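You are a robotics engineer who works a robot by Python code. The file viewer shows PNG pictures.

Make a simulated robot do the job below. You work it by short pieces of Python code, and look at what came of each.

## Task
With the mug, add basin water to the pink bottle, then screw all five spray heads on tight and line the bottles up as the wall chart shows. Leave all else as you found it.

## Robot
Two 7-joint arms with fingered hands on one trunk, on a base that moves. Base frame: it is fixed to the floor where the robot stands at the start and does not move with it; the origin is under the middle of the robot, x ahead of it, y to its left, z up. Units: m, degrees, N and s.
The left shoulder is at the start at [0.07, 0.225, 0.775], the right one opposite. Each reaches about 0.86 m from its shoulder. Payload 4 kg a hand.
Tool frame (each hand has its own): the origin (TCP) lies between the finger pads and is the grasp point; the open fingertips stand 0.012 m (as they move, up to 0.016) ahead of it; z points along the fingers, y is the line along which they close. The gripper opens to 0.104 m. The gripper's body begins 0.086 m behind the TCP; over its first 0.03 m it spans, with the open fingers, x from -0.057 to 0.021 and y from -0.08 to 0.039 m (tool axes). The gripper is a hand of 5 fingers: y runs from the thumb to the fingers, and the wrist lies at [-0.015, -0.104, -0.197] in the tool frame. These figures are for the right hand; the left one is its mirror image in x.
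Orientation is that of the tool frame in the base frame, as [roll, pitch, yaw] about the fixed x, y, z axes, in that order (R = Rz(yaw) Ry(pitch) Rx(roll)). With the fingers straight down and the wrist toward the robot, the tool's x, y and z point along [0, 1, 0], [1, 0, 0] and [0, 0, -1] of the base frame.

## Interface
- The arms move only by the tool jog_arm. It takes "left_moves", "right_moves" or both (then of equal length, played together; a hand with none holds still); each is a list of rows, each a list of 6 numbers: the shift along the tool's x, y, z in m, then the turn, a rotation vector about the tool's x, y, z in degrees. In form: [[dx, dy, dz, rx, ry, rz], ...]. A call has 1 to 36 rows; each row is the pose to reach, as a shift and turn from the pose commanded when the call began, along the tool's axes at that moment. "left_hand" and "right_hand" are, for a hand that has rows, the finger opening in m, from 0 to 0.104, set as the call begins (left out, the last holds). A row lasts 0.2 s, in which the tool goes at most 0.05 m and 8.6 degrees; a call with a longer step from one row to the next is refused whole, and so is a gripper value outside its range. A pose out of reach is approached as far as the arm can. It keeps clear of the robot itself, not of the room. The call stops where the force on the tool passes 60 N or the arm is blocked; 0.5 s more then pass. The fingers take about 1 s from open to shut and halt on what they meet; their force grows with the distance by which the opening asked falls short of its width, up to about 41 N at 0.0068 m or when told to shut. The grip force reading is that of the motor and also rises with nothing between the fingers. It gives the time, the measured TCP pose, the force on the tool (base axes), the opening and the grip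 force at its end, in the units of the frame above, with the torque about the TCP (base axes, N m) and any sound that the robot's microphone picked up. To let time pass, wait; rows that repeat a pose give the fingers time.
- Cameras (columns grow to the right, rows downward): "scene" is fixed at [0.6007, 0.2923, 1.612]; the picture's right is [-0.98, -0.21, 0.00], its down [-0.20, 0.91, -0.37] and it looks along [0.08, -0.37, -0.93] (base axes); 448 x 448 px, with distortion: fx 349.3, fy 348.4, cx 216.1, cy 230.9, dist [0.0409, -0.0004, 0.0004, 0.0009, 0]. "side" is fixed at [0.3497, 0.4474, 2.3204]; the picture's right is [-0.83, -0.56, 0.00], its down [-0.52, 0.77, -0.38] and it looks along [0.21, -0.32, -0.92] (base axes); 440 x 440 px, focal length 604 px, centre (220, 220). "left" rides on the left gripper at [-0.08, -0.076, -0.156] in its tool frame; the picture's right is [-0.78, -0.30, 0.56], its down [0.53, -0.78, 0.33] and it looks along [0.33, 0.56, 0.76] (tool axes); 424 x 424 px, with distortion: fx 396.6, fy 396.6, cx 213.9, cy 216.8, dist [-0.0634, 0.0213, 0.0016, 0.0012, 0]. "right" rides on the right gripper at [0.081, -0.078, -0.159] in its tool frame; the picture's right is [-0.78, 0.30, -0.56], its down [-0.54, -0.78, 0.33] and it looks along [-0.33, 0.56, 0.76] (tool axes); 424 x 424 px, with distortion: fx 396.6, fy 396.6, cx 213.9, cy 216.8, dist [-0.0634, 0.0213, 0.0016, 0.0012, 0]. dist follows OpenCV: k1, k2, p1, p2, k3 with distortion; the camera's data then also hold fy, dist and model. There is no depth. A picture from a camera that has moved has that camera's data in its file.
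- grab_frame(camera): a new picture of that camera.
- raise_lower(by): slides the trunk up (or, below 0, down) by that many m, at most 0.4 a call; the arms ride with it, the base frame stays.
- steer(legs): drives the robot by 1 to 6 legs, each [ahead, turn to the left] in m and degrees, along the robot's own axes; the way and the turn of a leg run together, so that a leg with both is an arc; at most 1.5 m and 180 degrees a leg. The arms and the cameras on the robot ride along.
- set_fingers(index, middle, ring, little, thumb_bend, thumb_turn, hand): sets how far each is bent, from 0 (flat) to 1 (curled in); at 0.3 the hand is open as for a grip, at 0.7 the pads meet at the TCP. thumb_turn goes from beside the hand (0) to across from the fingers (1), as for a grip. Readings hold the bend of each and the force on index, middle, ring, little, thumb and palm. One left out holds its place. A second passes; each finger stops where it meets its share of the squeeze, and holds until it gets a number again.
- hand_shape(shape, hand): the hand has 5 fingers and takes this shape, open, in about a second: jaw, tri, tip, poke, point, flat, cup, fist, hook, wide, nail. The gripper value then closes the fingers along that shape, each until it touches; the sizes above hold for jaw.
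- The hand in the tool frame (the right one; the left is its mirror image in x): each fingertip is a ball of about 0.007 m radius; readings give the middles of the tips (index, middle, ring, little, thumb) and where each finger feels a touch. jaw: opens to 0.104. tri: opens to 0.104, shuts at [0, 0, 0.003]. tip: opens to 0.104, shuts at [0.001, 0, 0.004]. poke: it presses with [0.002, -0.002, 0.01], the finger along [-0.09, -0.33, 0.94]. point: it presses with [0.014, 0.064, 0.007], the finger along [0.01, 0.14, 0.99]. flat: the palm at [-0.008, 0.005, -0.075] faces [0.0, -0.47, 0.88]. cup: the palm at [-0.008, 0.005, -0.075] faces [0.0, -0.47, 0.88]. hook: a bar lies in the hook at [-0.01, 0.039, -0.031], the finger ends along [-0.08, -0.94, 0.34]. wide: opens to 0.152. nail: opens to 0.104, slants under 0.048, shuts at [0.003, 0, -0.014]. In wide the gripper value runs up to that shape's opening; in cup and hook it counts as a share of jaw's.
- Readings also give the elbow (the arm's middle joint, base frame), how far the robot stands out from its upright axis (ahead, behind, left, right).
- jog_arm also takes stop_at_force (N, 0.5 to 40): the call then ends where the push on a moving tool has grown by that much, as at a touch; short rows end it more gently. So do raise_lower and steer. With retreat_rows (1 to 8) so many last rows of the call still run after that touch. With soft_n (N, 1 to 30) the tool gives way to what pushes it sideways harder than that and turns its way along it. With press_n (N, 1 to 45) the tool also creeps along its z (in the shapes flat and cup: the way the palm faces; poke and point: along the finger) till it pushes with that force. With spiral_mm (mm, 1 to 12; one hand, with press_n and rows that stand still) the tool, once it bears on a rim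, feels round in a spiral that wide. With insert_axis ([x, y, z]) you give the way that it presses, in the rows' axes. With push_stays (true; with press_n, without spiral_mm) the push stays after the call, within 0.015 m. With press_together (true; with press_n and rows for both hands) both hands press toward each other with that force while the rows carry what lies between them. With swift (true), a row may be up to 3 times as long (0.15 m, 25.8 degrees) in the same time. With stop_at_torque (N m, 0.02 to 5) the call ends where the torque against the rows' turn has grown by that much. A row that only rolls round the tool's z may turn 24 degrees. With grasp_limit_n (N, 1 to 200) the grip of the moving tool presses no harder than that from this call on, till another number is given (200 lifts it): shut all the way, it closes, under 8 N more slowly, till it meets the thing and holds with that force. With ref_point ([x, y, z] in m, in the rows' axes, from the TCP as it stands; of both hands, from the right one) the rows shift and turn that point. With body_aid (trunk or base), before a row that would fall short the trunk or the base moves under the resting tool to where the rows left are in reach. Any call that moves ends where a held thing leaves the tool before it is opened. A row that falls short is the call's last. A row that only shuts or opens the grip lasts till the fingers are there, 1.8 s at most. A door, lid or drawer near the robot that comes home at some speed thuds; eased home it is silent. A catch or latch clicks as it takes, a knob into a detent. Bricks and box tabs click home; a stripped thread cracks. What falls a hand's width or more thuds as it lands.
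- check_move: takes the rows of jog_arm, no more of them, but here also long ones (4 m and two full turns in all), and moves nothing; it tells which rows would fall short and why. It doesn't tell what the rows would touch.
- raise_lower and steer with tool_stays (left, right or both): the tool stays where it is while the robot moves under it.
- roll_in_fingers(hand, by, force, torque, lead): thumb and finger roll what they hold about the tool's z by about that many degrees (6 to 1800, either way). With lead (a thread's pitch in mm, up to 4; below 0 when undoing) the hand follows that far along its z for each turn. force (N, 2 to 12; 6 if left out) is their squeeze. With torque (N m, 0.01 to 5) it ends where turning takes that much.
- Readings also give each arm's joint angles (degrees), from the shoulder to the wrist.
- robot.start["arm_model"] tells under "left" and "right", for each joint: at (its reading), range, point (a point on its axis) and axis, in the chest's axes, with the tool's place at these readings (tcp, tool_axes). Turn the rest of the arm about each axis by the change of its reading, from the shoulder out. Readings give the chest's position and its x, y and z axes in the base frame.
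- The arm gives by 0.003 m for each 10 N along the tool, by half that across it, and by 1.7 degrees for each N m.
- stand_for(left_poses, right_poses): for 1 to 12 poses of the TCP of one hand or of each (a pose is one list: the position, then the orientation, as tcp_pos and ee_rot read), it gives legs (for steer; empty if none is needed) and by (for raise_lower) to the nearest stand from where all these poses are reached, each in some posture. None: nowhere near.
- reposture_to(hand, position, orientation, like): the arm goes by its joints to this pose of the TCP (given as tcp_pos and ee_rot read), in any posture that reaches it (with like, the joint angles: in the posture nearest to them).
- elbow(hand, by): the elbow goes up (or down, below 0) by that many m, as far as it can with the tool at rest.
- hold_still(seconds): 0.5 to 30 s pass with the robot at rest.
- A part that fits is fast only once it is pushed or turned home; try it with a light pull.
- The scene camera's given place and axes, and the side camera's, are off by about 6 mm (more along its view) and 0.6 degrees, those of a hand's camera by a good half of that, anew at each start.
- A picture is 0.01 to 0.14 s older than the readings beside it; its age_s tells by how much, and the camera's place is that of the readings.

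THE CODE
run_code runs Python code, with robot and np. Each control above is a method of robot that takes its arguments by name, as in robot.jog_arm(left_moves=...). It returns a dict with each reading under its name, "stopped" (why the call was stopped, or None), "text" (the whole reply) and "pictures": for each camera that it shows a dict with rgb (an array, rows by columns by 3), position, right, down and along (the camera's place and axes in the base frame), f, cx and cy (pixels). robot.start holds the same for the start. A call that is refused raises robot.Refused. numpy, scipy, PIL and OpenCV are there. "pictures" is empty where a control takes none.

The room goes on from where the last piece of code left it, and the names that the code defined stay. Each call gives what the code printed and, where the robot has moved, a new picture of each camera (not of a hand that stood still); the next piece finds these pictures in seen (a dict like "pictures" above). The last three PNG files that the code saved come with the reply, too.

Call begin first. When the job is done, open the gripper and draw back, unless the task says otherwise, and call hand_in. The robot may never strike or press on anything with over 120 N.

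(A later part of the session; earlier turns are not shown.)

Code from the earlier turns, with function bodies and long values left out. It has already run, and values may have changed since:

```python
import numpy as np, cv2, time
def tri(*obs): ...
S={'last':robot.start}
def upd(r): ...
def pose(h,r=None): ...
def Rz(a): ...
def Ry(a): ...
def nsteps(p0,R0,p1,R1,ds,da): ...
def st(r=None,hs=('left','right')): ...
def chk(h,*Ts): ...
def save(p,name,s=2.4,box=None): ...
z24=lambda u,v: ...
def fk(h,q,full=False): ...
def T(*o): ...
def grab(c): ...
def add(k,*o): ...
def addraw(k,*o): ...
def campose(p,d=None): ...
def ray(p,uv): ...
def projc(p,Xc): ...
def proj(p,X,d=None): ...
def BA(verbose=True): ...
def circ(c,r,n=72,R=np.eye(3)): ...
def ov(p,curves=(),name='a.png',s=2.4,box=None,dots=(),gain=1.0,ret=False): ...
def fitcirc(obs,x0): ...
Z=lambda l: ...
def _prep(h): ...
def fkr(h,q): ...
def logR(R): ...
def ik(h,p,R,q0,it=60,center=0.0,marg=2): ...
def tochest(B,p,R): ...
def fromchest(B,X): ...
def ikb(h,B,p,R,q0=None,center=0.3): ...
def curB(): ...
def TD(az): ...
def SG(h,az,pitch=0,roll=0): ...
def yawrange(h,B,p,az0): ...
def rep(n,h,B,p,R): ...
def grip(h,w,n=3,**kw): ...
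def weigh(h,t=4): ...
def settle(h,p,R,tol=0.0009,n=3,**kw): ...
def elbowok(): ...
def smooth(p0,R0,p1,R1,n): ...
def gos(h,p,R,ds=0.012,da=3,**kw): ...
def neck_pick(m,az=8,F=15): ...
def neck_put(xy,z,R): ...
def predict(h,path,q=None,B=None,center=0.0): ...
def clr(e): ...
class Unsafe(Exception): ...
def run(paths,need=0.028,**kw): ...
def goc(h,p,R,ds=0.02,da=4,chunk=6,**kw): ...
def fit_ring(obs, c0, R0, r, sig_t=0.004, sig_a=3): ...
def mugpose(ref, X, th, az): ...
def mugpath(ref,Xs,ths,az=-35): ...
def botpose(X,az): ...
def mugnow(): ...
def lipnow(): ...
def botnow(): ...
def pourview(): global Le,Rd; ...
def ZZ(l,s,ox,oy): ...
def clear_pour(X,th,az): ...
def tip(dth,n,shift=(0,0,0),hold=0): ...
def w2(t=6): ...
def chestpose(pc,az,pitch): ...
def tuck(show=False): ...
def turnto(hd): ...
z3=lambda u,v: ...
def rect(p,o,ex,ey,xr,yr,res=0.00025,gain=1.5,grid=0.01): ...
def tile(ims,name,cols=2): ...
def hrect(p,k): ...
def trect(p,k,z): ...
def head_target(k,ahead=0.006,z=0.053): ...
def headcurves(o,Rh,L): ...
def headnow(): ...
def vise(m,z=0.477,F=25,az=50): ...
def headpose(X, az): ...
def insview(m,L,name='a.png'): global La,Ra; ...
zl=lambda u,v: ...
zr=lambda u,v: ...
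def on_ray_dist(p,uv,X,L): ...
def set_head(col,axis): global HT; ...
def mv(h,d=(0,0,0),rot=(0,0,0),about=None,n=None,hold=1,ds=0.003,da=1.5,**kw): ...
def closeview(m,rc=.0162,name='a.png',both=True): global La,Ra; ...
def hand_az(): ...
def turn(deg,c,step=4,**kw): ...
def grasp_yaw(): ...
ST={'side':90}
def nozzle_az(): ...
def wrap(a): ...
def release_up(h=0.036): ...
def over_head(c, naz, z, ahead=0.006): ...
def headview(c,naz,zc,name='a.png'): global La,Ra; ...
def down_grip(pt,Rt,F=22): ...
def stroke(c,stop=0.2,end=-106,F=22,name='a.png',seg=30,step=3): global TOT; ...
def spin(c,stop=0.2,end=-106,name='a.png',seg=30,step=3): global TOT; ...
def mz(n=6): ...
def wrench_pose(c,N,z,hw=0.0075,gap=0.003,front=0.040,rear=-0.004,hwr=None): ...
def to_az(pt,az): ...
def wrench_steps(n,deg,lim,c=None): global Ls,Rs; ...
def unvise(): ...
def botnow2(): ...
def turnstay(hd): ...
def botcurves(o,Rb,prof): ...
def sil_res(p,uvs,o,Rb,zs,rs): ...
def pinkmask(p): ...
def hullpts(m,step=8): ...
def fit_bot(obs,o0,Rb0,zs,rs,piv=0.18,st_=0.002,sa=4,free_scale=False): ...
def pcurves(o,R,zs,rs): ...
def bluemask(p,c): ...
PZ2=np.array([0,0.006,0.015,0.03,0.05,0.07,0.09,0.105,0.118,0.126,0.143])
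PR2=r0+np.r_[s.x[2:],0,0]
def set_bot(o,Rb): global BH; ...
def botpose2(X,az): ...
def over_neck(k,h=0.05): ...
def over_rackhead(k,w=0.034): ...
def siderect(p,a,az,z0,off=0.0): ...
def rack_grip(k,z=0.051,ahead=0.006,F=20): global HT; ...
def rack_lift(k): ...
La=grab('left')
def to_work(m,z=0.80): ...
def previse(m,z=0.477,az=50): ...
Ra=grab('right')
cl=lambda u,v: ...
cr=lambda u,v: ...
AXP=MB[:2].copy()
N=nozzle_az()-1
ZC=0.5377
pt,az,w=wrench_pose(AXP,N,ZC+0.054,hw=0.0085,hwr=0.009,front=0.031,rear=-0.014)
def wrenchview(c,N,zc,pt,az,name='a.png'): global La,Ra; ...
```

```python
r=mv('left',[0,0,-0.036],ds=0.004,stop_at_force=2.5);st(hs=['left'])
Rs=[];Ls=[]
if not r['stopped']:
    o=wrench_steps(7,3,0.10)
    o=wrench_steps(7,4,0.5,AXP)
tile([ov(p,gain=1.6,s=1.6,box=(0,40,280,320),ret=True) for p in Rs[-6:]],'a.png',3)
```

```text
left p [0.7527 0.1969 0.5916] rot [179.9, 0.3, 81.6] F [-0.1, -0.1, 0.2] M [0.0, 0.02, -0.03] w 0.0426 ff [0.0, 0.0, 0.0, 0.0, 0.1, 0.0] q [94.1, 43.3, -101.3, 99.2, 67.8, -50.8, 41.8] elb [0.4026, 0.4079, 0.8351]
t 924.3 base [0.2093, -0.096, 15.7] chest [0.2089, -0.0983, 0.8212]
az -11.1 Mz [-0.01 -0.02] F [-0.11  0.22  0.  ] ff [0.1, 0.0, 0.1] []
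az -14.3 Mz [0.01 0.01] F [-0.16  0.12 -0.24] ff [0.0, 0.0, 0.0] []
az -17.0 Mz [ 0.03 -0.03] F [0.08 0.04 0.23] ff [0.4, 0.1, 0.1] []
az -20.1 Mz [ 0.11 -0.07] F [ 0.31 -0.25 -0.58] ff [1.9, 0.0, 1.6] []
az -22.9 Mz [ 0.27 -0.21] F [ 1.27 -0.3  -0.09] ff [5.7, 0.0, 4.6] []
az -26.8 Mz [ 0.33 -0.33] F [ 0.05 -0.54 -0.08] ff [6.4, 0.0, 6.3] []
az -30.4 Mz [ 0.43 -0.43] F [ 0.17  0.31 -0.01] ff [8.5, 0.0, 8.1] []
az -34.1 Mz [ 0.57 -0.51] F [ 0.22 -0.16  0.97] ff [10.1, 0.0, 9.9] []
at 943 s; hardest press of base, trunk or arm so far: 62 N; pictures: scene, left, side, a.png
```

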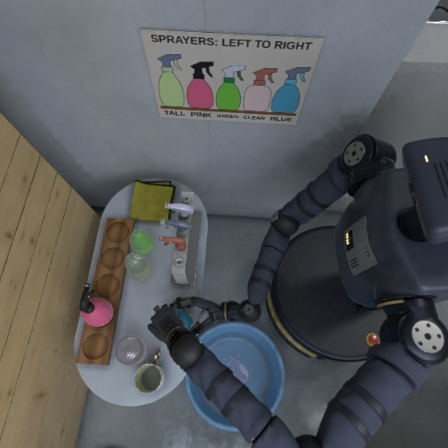

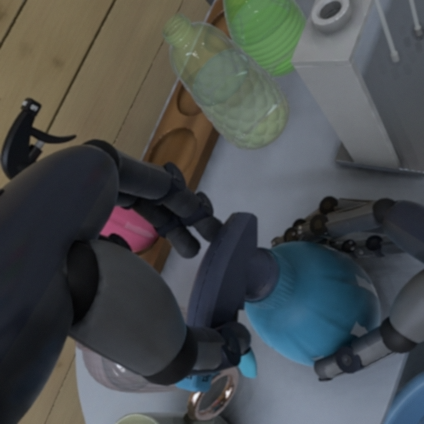

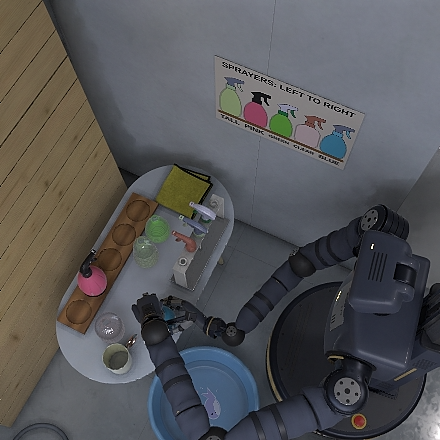

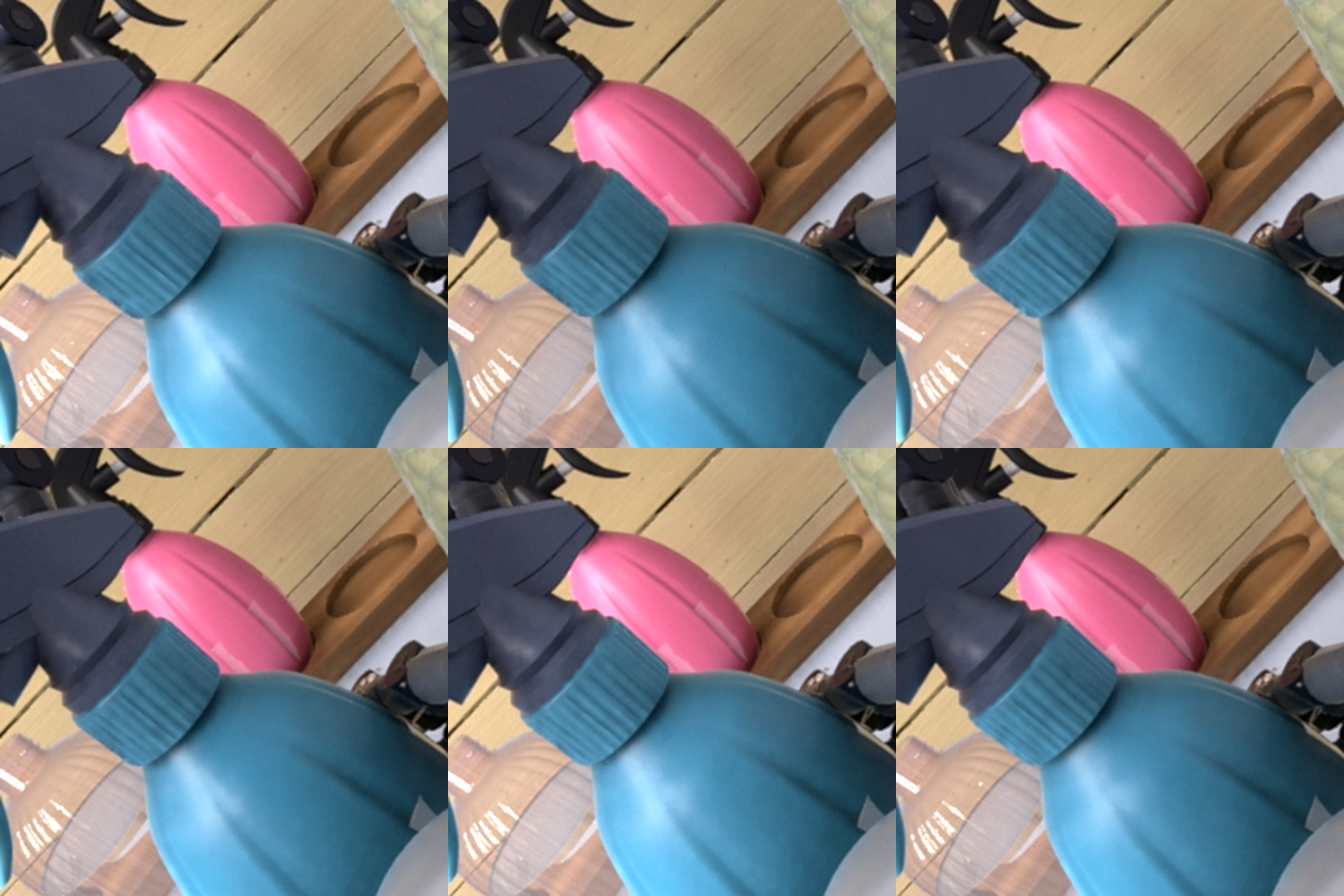

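```python
o=wrench_steps(10,2.5,0.88,AXP)
tile([ov(p,gain=1.6,s=1.6,box=(0,40,280,320),ret=True) for p in Rs[-6:]],'a.png',3);st()
```

```text
az -36.8 Mz [ 0.54 -0.54] F [-0.19 -0.45 -0.67] ff [10.7, 0.1, 10.8] []
az -39.1 Mz [ 0.63 -0.63] F [ 0.57 -0.27 -0.48] ff [12.3, 0.0, 11.7] []
az -41.5 Mz [ 0.66 -0.65] F [-0.36 -0.54 -1.81] ff [12.9, 0.0, 12.9] []
az -43.9 Mz [ 0.75 -0.73] F [ 0.22  0.14 -0.83] ff [14.4, 0.0, 13.9] []
az -46.5 Mz [ 0.76 -0.75] F [ 0.46  0.21 -1.56] ff [14.7, 0.1, 13.4] []
az -48.9 Mz [ 0.78 -0.75] F [ 0.1  -0.01 -0.25] ff [14.8, 0.1, 14.8] []
az -50.8 Mz [ 1.01 -0.95] F [ 1.07 -0.04 -1.52] ff [18.7, 0.1, 17.4] []
left p [0.7588 0.1972 0.5915] rot [179.5, 0.1, 39.2] F [1.7, 0.4, -1.8] M [0.03, -0.03, 1.05] w 0.0431 ff [18.7, 0.1, 0.1, 0.1, 17.4, 0.1] q [87.2, 40.8, -91.3, 81.1, 107.8, -53.7, -33.0] elb [0.4123, 0.3989, 0.8088]
right p [0.753  0.1851 0.4758] rot [178.5, -77.6, 49.9] F [-0.5, 0.2, 2.5] M [-0.17, -0.08, -0.97] w 0.0889 ff [20.2, 12.7, 5.7, 0.0, 37.7, 0.0] q [30.4, -7.0, -69.0, 67.6, -55.3, -69.4, 172.7] elb [0.4865, -0.1926, 0.541]
t 959.6 base [0.2093, -0.0959, 15.7] chest [0.2085, -0.099, 0.8205]
at 960 s; hardest press of base, trunk or arm so far: 62 N; pictures: scene, left, side, a.png
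```

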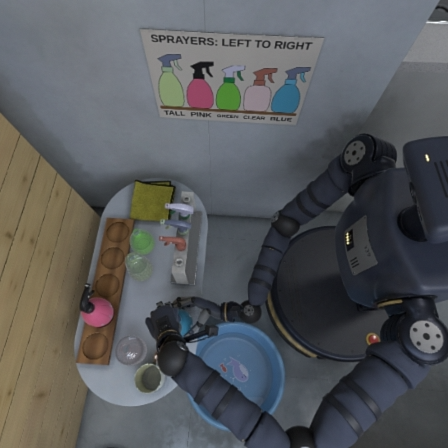

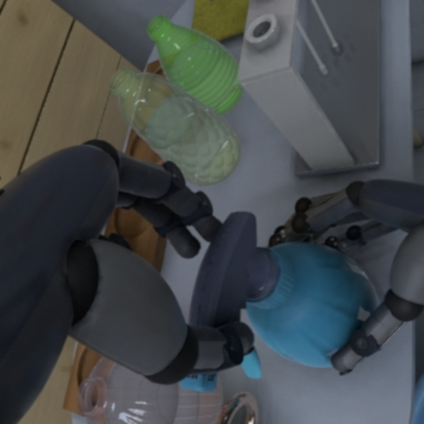

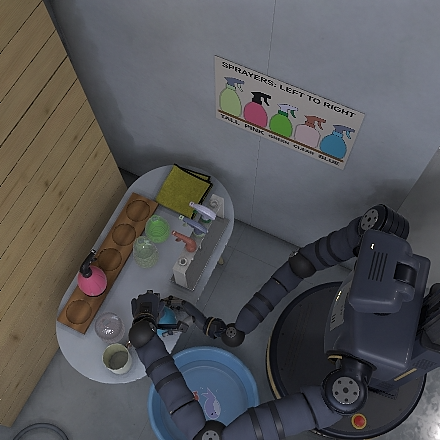

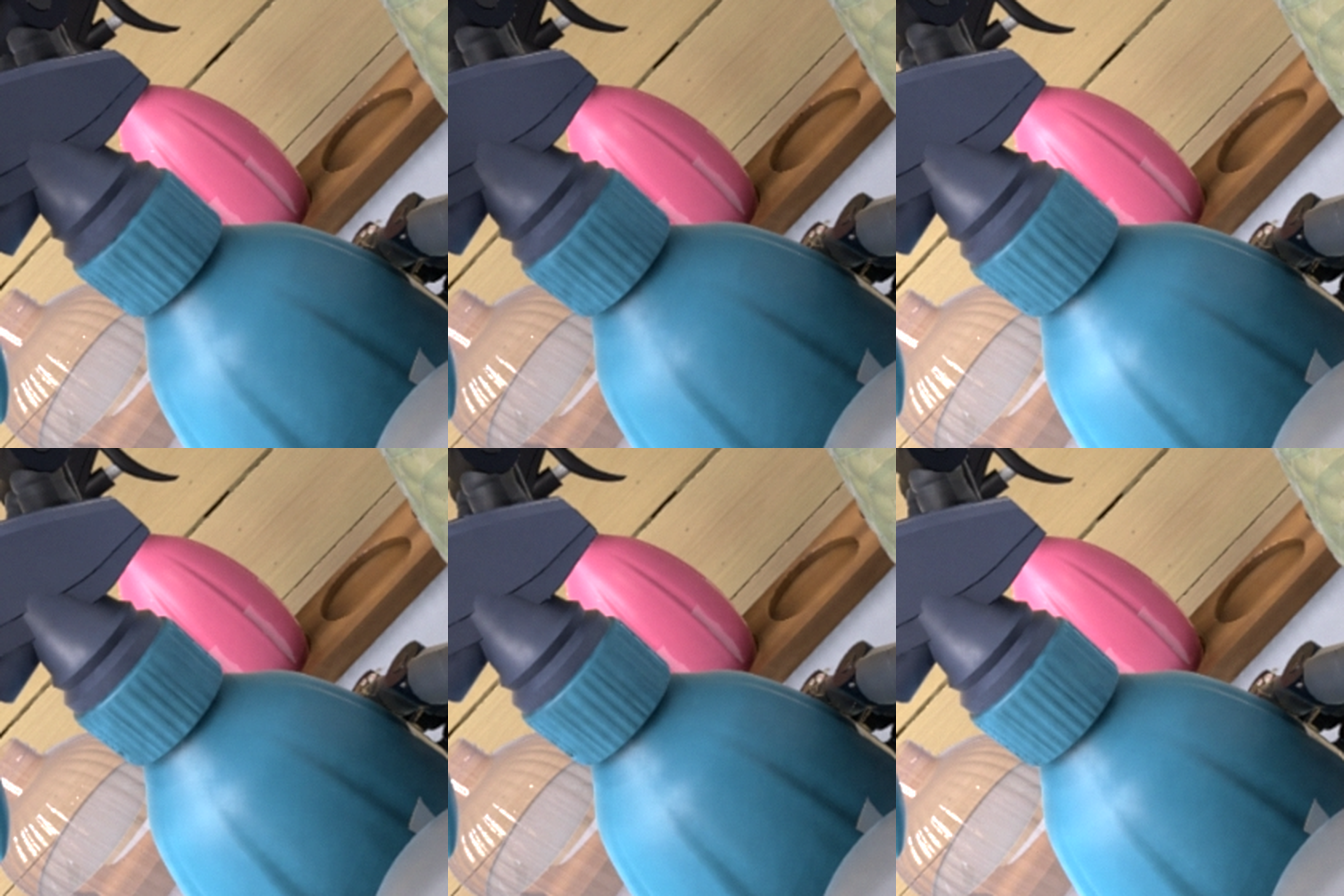

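```python
def unwrench():
    r=mv('left',[0,0,0],[0,0,5],about=[AXP[0],AXP[1],0],da=1.5,hold=1)
    for i in range(5):
        r=mv('left',[0,0,0],[0,0,8 if i==0 else 3],da=2,hold=2);ff=r['left_finger forces'];print(hand_az(),ff)
        if max(ff)<0.4: break
    r=mv('left',[0,0,0.037],ds=0.006,stop_at_force=3); st(hs=['left'])
unwrench();headview(AXP,100,ZC)
```

```text
-39.49825462998687 [4.1, 0.1, 0.0, 0.0, 5.4, 0.0]
-36.59825462998686 [0.7, 0.0, 0.1, 0.0, 1.4, 0.0]
-33.89825462998686 [0.0, 0.0, 0.0, 0.0, 0.1, 0.0]
left p [0.7578 0.1957 0.6299] rot [179.5, 0.2, 56.1] F [0.0, 0.2, 0.0] M [0.02, -0.02, -0.03] w 0.0427 ff [0.1, 0.1, 0.0, 0.1, 0.0, 0.0] q [93.9, 43.5, -95.8, 89.9, 95.7, -49.5, -4.4] elb [0.4007, 0.4095, 0.8428]
t 966.9 base [0.2093, -0.096, 15.7] chest [0.2076, -0.0995, 0.8258]
at 967 s; hardest press of base, trunk or arm so far: 62 N; pictures: scene, left, side, a.png
```

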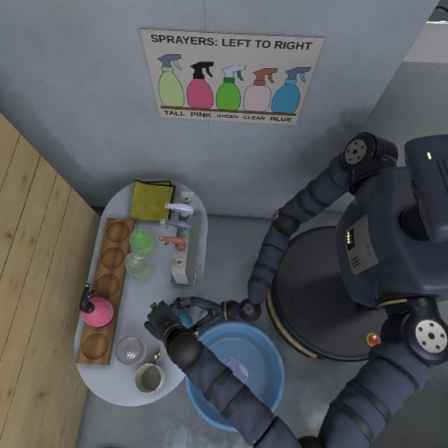

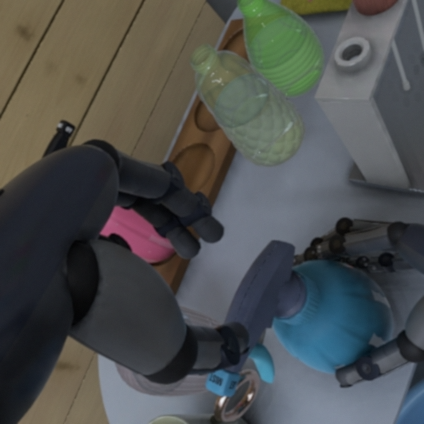

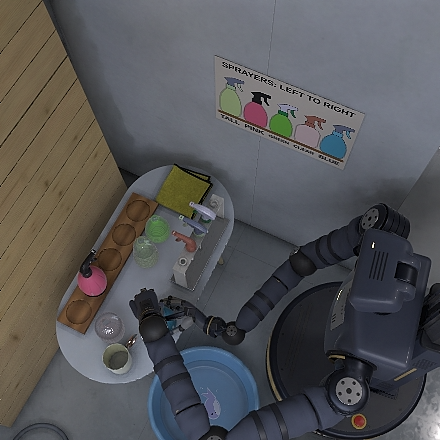

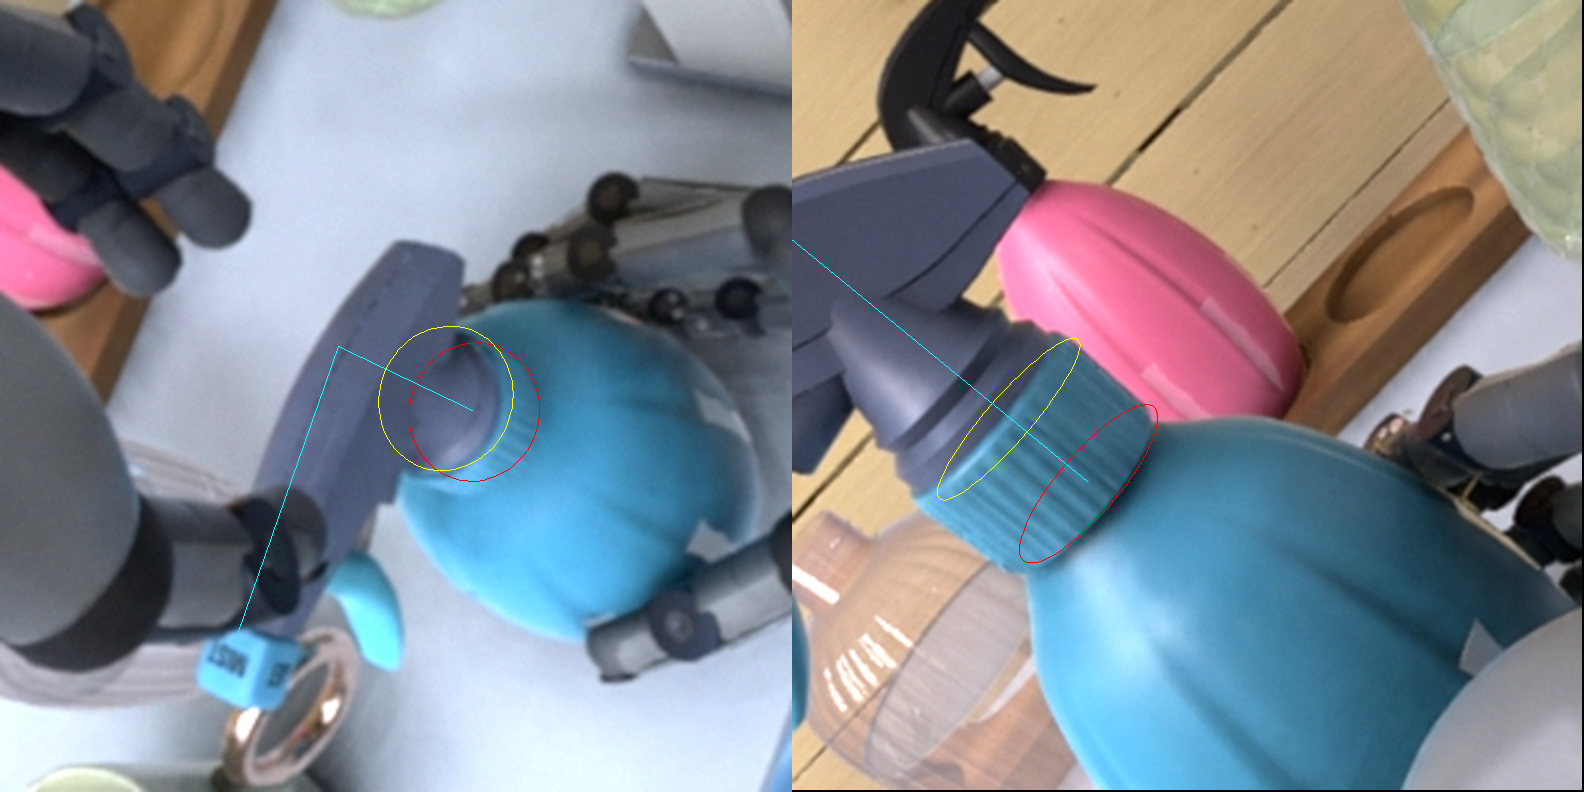

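```python
unvise();tuck()
grip('left',0.036)
def freeview(c,naz,zc,name='a.png'):
    global La,Ra
    La=grab('left');Ra=grab('right');cs=headcurves(np.r_[c[:2],zc],Rz(naz),zc-0.412)
    tile([ov(La,cs,gain=1.8,s=3,box=(140,160,404,424),ret=True),ov(Ra,cs,gain=1.5,s=3,box=(0,60,264,324),ret=True)],name)
pt,Rt=over_head(AXP,100,ZC+0.053+0.036,ahead=0.002);print(ST,hand_az());freeview(AXP,100,ZC)
```

```text
right w 0.1038 f 0.1 [0.1, 0.0, 0.0, 0.0, 0.0, 0.0] F [0.4, 0.3, -0.5] M [-0.02, 0.01, 0.02] tips [[0.0062, 0.0589, 0.003], [-0.0105, 0.0588, 0.0034], [-0.0287, 0.0599, 0.0001], [-0.0432, 0.0555, -0.019], [0.0003, -0.0601, 0.0016]]
right p [0.6343 0.0748 0.53  ] rot [-179.2, -78.2, 57.2] F [-0.7, 0.4, -0.4] M [0.02, 0.01, -0.02] w 0.1038 ff [0.0, 0.0, 0.1, 0.0, 0.1, 0.0] q [6.4, 12.4, -63.2, 112.1, -60.9, -65.2, 153.0] elb [0.394, -0.3371, 0.5017]
t 975.2 base [0.2093, -0.0959, 15.7] chest [0.2078, -0.0995, 0.8259]
right p [0.5772 0.0781 0.5294] rot [175.8, -78.5, 76.2] F [-0.5, 0.3, 0.5] M [0.0, 0.04, -0.01] w 0.1038 ff [0.1, 0.1, 0.0, 0.0, 0.0, 0.0] q [-22.5, 0.7, -39.9, 118.8, -55.3, -25.1, 123.5] elb [0.2273, -0.3184, 0.5166]
t 976.8 base [0.2094, -0.0959, 15.7] chest [0.2079, -0.0994, 0.8259]
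left w 0.0348 f 0.1 [0.0, 0.0, 0.0, 0.0, 0.0, 0.1] F [-0.2, -0.2, -0.4] M [-0.01, 0.0, 0.0] tips [[-0.0092, 0.025, 0.0049], [0.01, 0.025, 0.0046], [0.0253, -0.0069, -0.0552], [0.0363, -0.0081, -0.0621], [-0.0002, -0.0256, 0.003]]
settled left [-0.0005  0.0001  0.0003] [ 0.1 -0.2  0.1]
{'side': 90} 10.099650932909062
at 982 s; hardest press of base, trunk or arm so far: 62 N; pictures: scene, right, left, side, a.png
```

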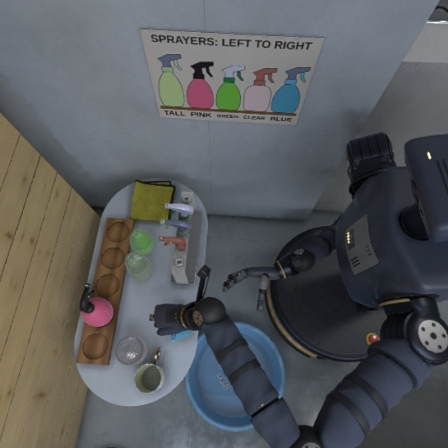

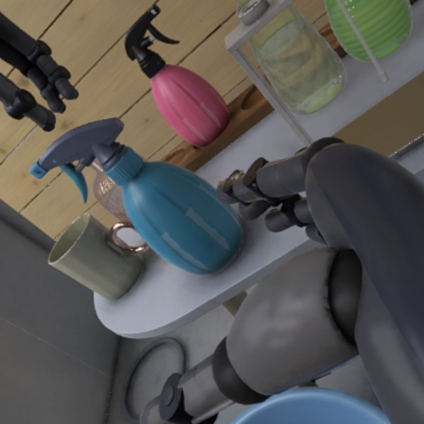

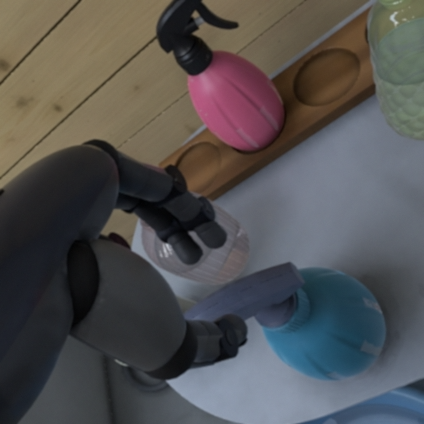

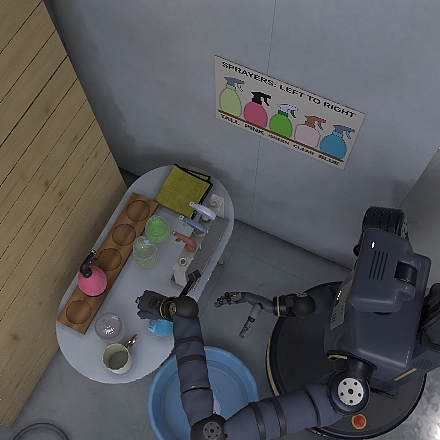

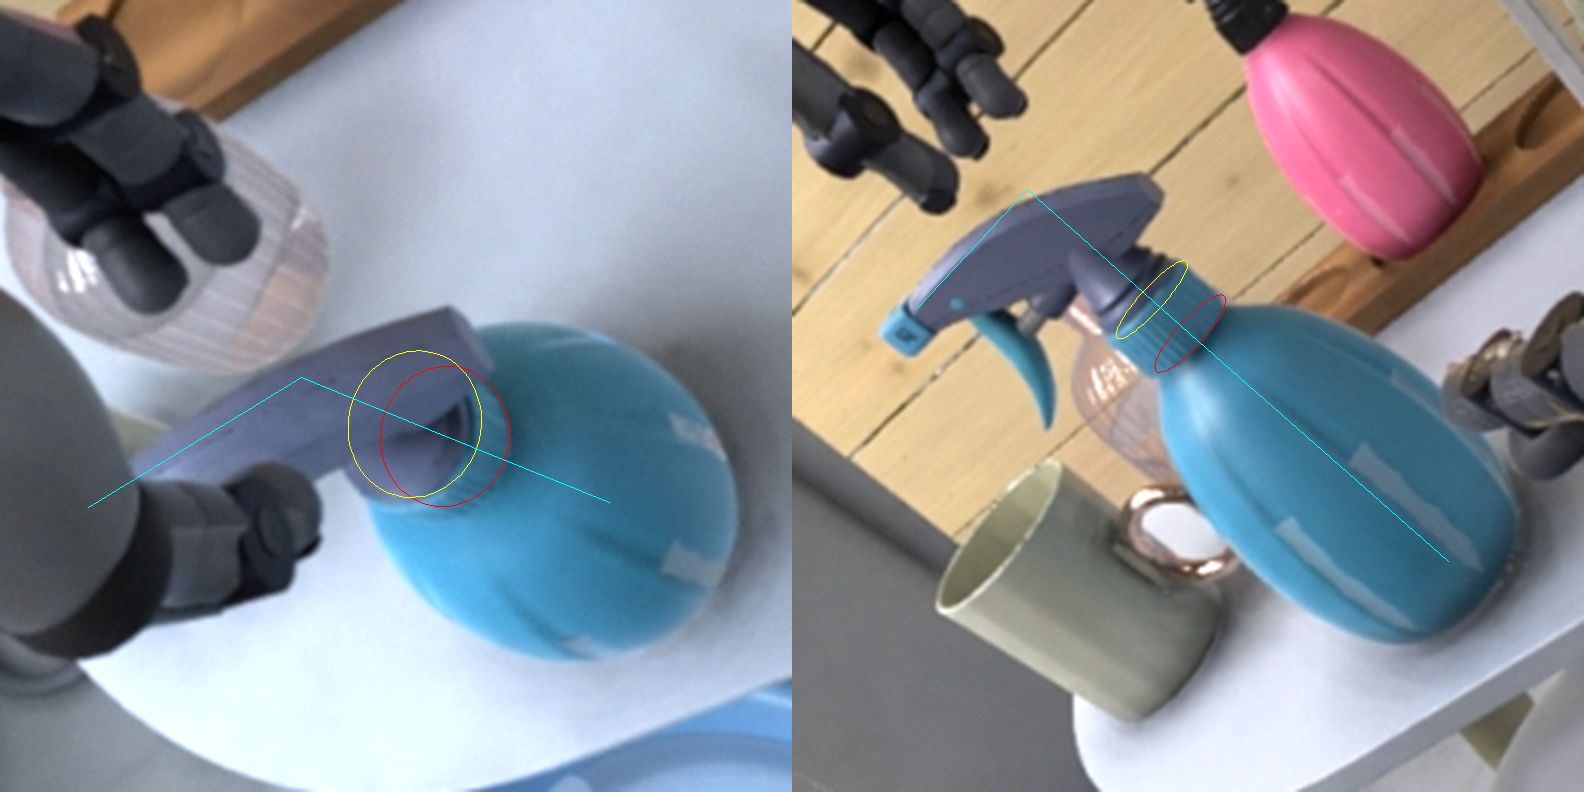

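```python
def turn_free(c,naz,zg,deg,ahead=0.002,F=27,lift=0.008):
    pt,Rt=over_head(c,naz,zg+0.036,ahead=ahead)
    down_grip(pt,Rt,F=F)
    r=mv('left',[0,0,lift],ds=0.002,hold=1); W=weigh('left',1)
    r=mv('left',[0,0,0],[0,0,deg if deg is not None else -100-hand_az()],about=[c[0],c[1],0],da=4,hold=1)
    r=mv('left',[0,0,-lift-0.006],ds=0.0015,stop_at_force=3); weigh('left',0.6);st(hs=['left'])
    naz=nozzle_az();print('naz',naz);release_up();return naz
naz=turn_free(AXP,100,ZC+0.052,None)
pt,Rt=over_head(AXP,naz,ZC+0.052+0.036,ahead=0.002);print(ST,hand_az());freeview(AXP,naz,ZC)
```

```text
settled left [-0.      0.0008  0.0015] [-0.3 -0.2  0. ]
left w 0.007 f 26.9 [10.9, 17.5, 0.0, 0.0, 26.3, 0.0] F [-0.3, 0.2, -0.1] M [0.03, -0.04, -0.03] tips [[-0.009, 0.0113, 0.0039], [0.0042, 0.0118, 0.0042], [0.0252, -0.0061, -0.0641], [0.0364, -0.006, -0.0684], [-0.0001, -0.0127, 0.0027]]
left mean F [-0.23, -0.06, -4.58] M [-0.02, 0.01, 0.02] ff [12.4, 13.6, 0.1, 0.0, 26.4, 0.0]
STOPPED: stopped in row 6 (left hand): the force on the tool changed by as much as was asked; the commanded pose now lies on the row's line, as far along as the tool got
left mean F [0.25, 0.46, -1.54] M [-0.03, 0.03, 0.01] ff [11.0, 15.2, 0.1, 0.0, 26.2, 0.0]
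left p [0.7588 0.1847 0.5901] rot [-180.0, -0.3, -10.4] F [-0.5, 0.8, -1.2] M [-0.03, 0.03, 0.01] w 0.0071 ff [11.0, 15.2, 0.1, 0.0, 26.2, 0.0] q [84.0, 23.4, -84.1, 50.8, 120.3, -88.5, -89.6] elb [0.485, 0.3252, 0.7965]
t 998.9 base [0.2093, -0.0959, 15.7] chest [0.2094, -0.0995, 0.8241]
naz -10.709703899958848
left w 0.0357 f 0.0 [0.0, 0.0, 0.0, 0.0, 0.0, 0.0] F [0.6, -0.4, 0.2] M [0.01, 0.02, -0.03] tips [[-0.0086, 0.0251, 0.0043], [0.0086, 0.0246, 0.0044], [0.0246, -0.007, -0.0556], [0.036, -0.0078, -0.0621], [0.0001, -0.026, 0.0034]]
settled left [0.0004 0.0011 0.0009] [ 0. -0.  0.]
{'side': -90} 79.3
at 1010 s; hardest press of base, trunk or arm so far: 62 N; pictures: scene, left, side, a.png
```

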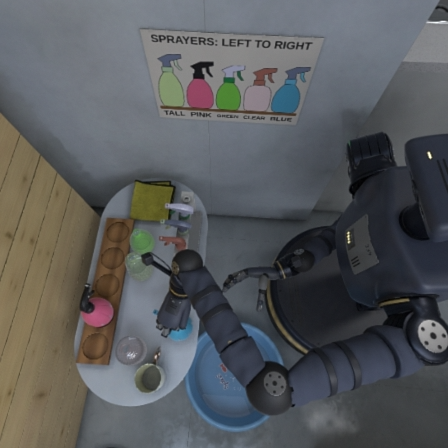

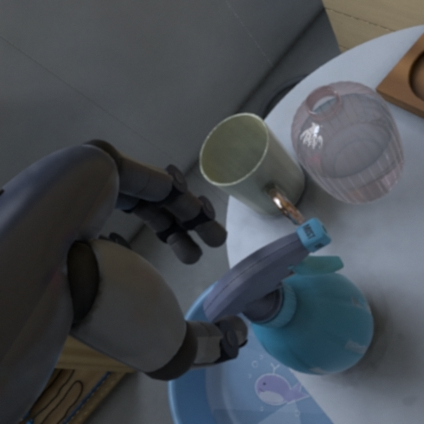

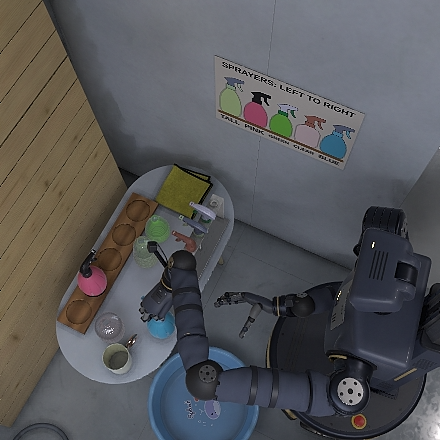

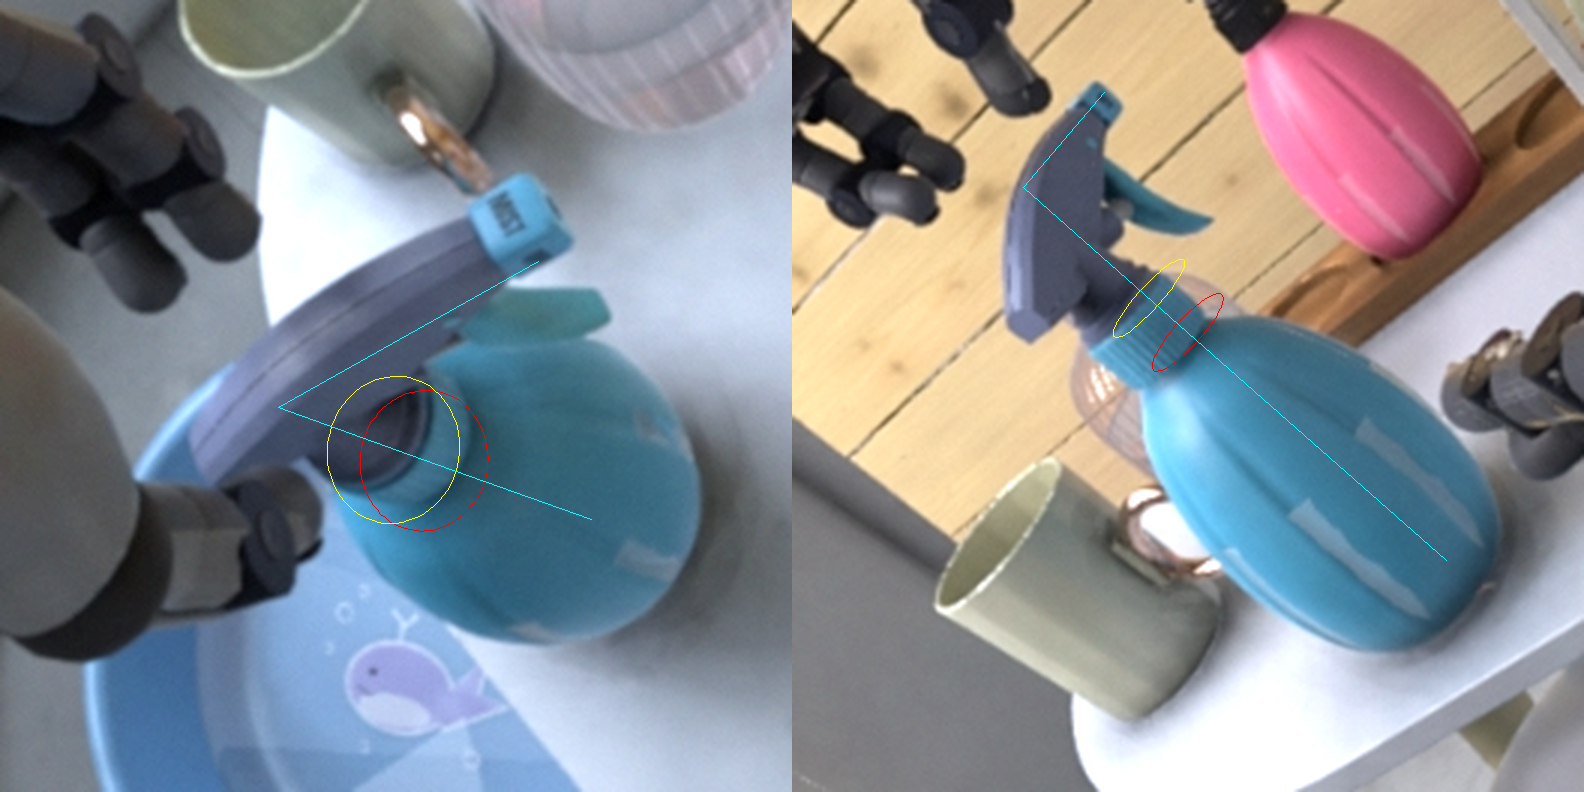

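```python
fl=lambda u,v:ZZ([(u,v)],3,140,160)[0]
fr=lambda u,v:ZZ([(u-792,v)],3,0,60)[0]
X,e=tri((La,fl(403,438)),(Ra,fr(1175,354)));print(X,e)
AXP=X[:2].copy();naz=naz+2
pt,Rt=over_head(AXP,naz,ZC+0.052+0.036,ahead=0.002);freeview(AXP,naz,ZC)
```

```text
[0.7529 0.1928 0.535 ] [0.0001, 0.0001]
settled left [-0.0008 -0.0017  0.0001] [-0.  -0.1 -0.3]
at 1013 s; hardest press of base, trunk or arm so far: 62 N; pictures: scene, left, side, a.png
```

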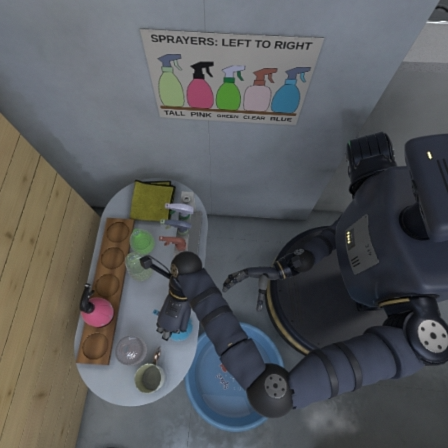

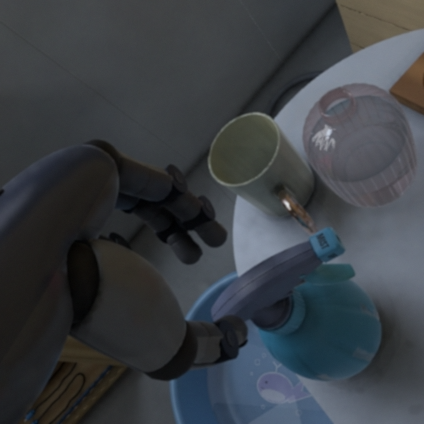

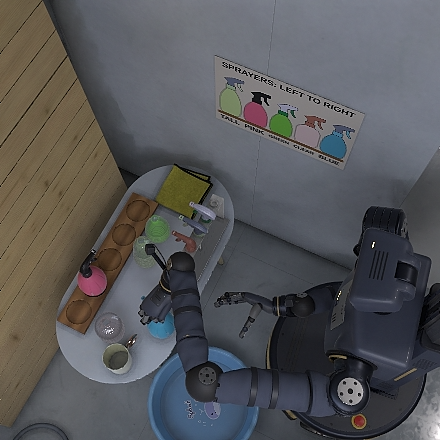

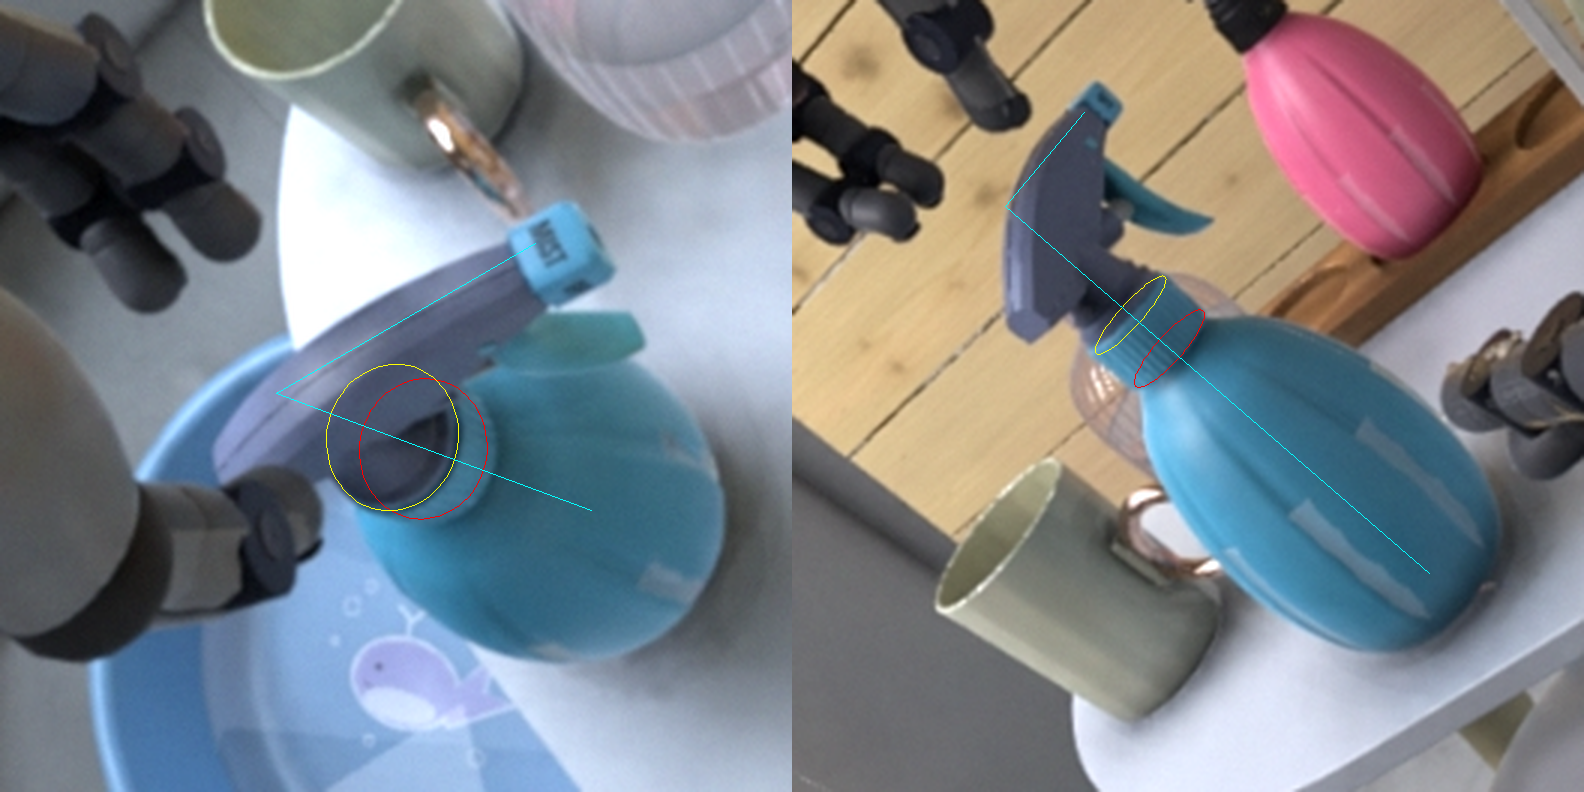

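```python
def take(c,naz,pt,Rt,F=28,lift=0.015):
    down_grip(pt,Rt,F=F);set_bot(np.r_[c[:2],0.412],Rz(naz))
    r=mv('left',[0,0,lift],ds=0.002,hold=1)
    r=mv('left',[0,0,0],[0,0,8-hand_az()],about=[c[0],c[1],0],da=4,hold=1); weigh('left',1); st(hs=['left']);print(S['last']['left_fingertips'])
take(AXP,naz,pt,Rt)
def bluemask2(p,o,Rb):
    a=np.asarray(p['rgb']).astype(float);m=((a[...,2]-a[...,0])>0.36*a[...,2])&(a[...,2]>35)&(a[...,1]>0.68*a[...,2])
    m=cv2.morphologyEx(m.astype(np.uint8),cv2.MORPH_CLOSE,np.ones((3,3),np.uint8))
    mk=np.zeros_like(m);P_=np.vstack([proj(p,x) for x in pcurves(o,Rb,PZ2[:-2],PR2[:-2]+0.010)]);cv2.fillConvexPoly(mk,cv2.convexHull(P_.astype(np.int32)),1);return m*mk
def bluepts(p,o,Rb):
    u=hullpts(bluemask2(p,o,Rb),6);k=proj(p,o+Rb[:,2]*0.13)[0];s=np.linalg.norm(proj(p,o+Rb[:,2]*0.05)[0]-k)
    return np.array([x for x in u if np.linalg.norm(x-k)>0.75*s and 1<x[0]<422 and 1<x[1]<422])
La=grab('left');Ra=grab('right');o,Rb=botnow2();obs=[(p,bluepts(p,o,Rb)) for p in (La,Ra)]
o2,R2=fit_bot(obs,o,Rb,PZ2,PR2);print(o2,R2[:,2]);cs=pcurves(o2,R2,PZ2[[0,2,4,6,9]],PR2[[0,2,4,6,9]])
tile([ov(La,cs,gain=1.8,s=3,box=(160,160,424,424),ret=True),ov(Ra,cs,gain=1.5,s=3,box=(0,60,264,324),ret=True)],'a.png')
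```

```text
left w 0.0061 f 28.1 [13.7, 13.2, 0.0, 0.1, 26.0, 0.0] F [1.0, 1.0, 0.3] M [0.04, -0.04, 0.01] tips [[-0.0132, 0.0067, 0.004], [0.0074, 0.0132, 0.0037], [0.0251, -0.0055, -0.0644], [0.0366, -0.0069, -0.0696], [0.0023, -0.0135, 0.0031]]
left mean F [0.18, 0.07, -4.51] M [0.01, 0.01, 0.0] ff [17.0, 11.8, 0.0, 0.0, 28.4, 0.0]
left p [0.7541 0.1891 0.6039] rot [179.9, -0.2, 98.2] F [-0.3, -0.6, -4.6] M [0.01, 0.01, 0.0] w 0.0056 ff [17.0, 11.8, 0.0, 0.0, 28.4, 0.0] q [98.8, 38.8, -105.8, 101.4, 60.2, -59.7, 66.5] elb [0.4219, 0.3911, 0.8632]
t 1024.6 base [0.2093, -0.0959, 15.7] chest [0.2094, -0.0996, 0.8256]
[[-0.0113, 0.0094, 0.0052], [0.0084, 0.0108, 0.0031], [0.0248, -0.0043, -0.066], [0.0371, -0.0051, -0.071], [-0.0013, -0.0138, 0.0035]]
fit [ 0.0109  0.0068 -0.0035 -0.8884  6.4349  0.0356] foot shift [-0.0092  0.004  -0.0024] med 1.41
[0.7448 0.1944 0.4241] [0.1084 0.0167 0.994 ]
at 1025 s; hardest press of base, trunk or arm so far: 62 N; pictures: scene, left, side, a.png
```

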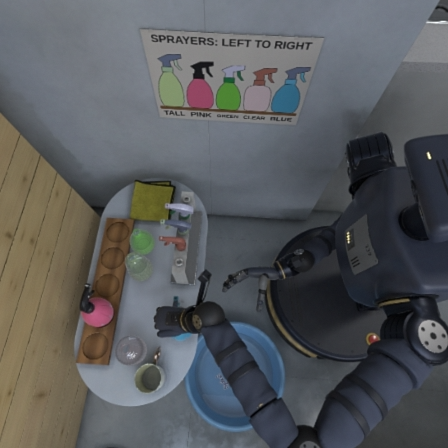

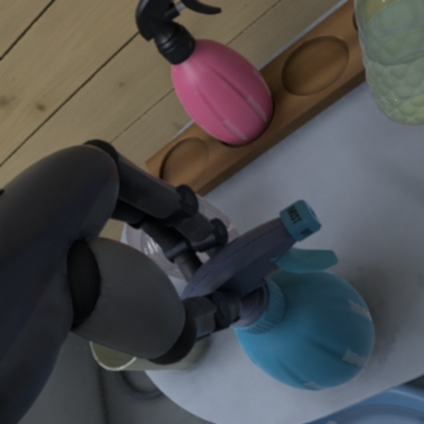

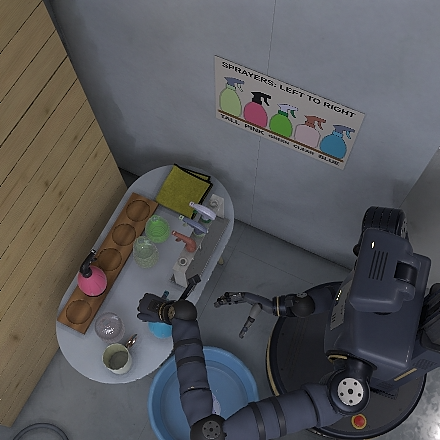

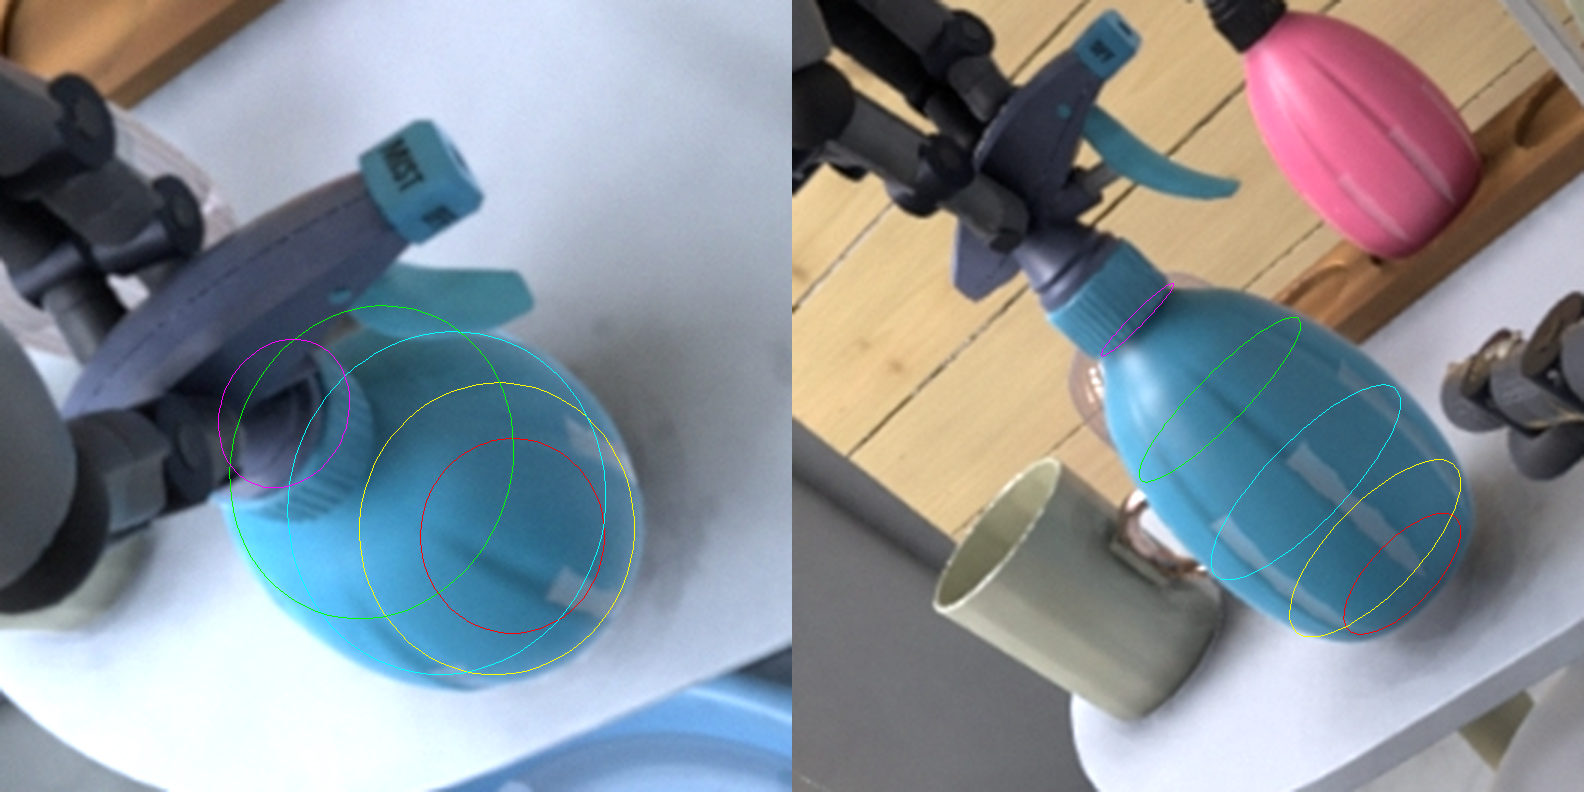

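```python
def com(n=30):
    Ms=[];Fs=[]
    for i in range(n):
        r=upd(robot.hold_still(seconds=0.5));Ms.append(r['left_moment']);Fs.append(r['left_mean force'])
    M=np.mean(Ms,0);F=np.mean(Fs,0);W=-F[2];d=np.array([M[1]/W,-M[0]/W])
    print('M',M.round(4),'sd',(np.std(Ms,0)/np.sqrt(n)).round(4),'F',F.round(2),'com offset from TCP',d.round(4));return d
d=com(30)
La=grab('left');Ra=grab('right')
X,e=tri((La,ZZ([(301,440)],3,160,160)[0]),(Ra,fr(1137,322)));print('collar',X,e,X-pose('left')[0])
```

```text
M [-0.0057 -0.03   -0.0033] sd [0.0036 0.0051 0.004 ] F [-0.08 -0.   -4.63] com offset from TCP [-0.0065  0.0012]
collar [0.7511 0.1925 0.5509] [0.0006, 0.0006] [-0.003   0.0034 -0.0531]
at 1041 s; hardest press of base, trunk or arm so far: 62 N; pictures: scene, side
```

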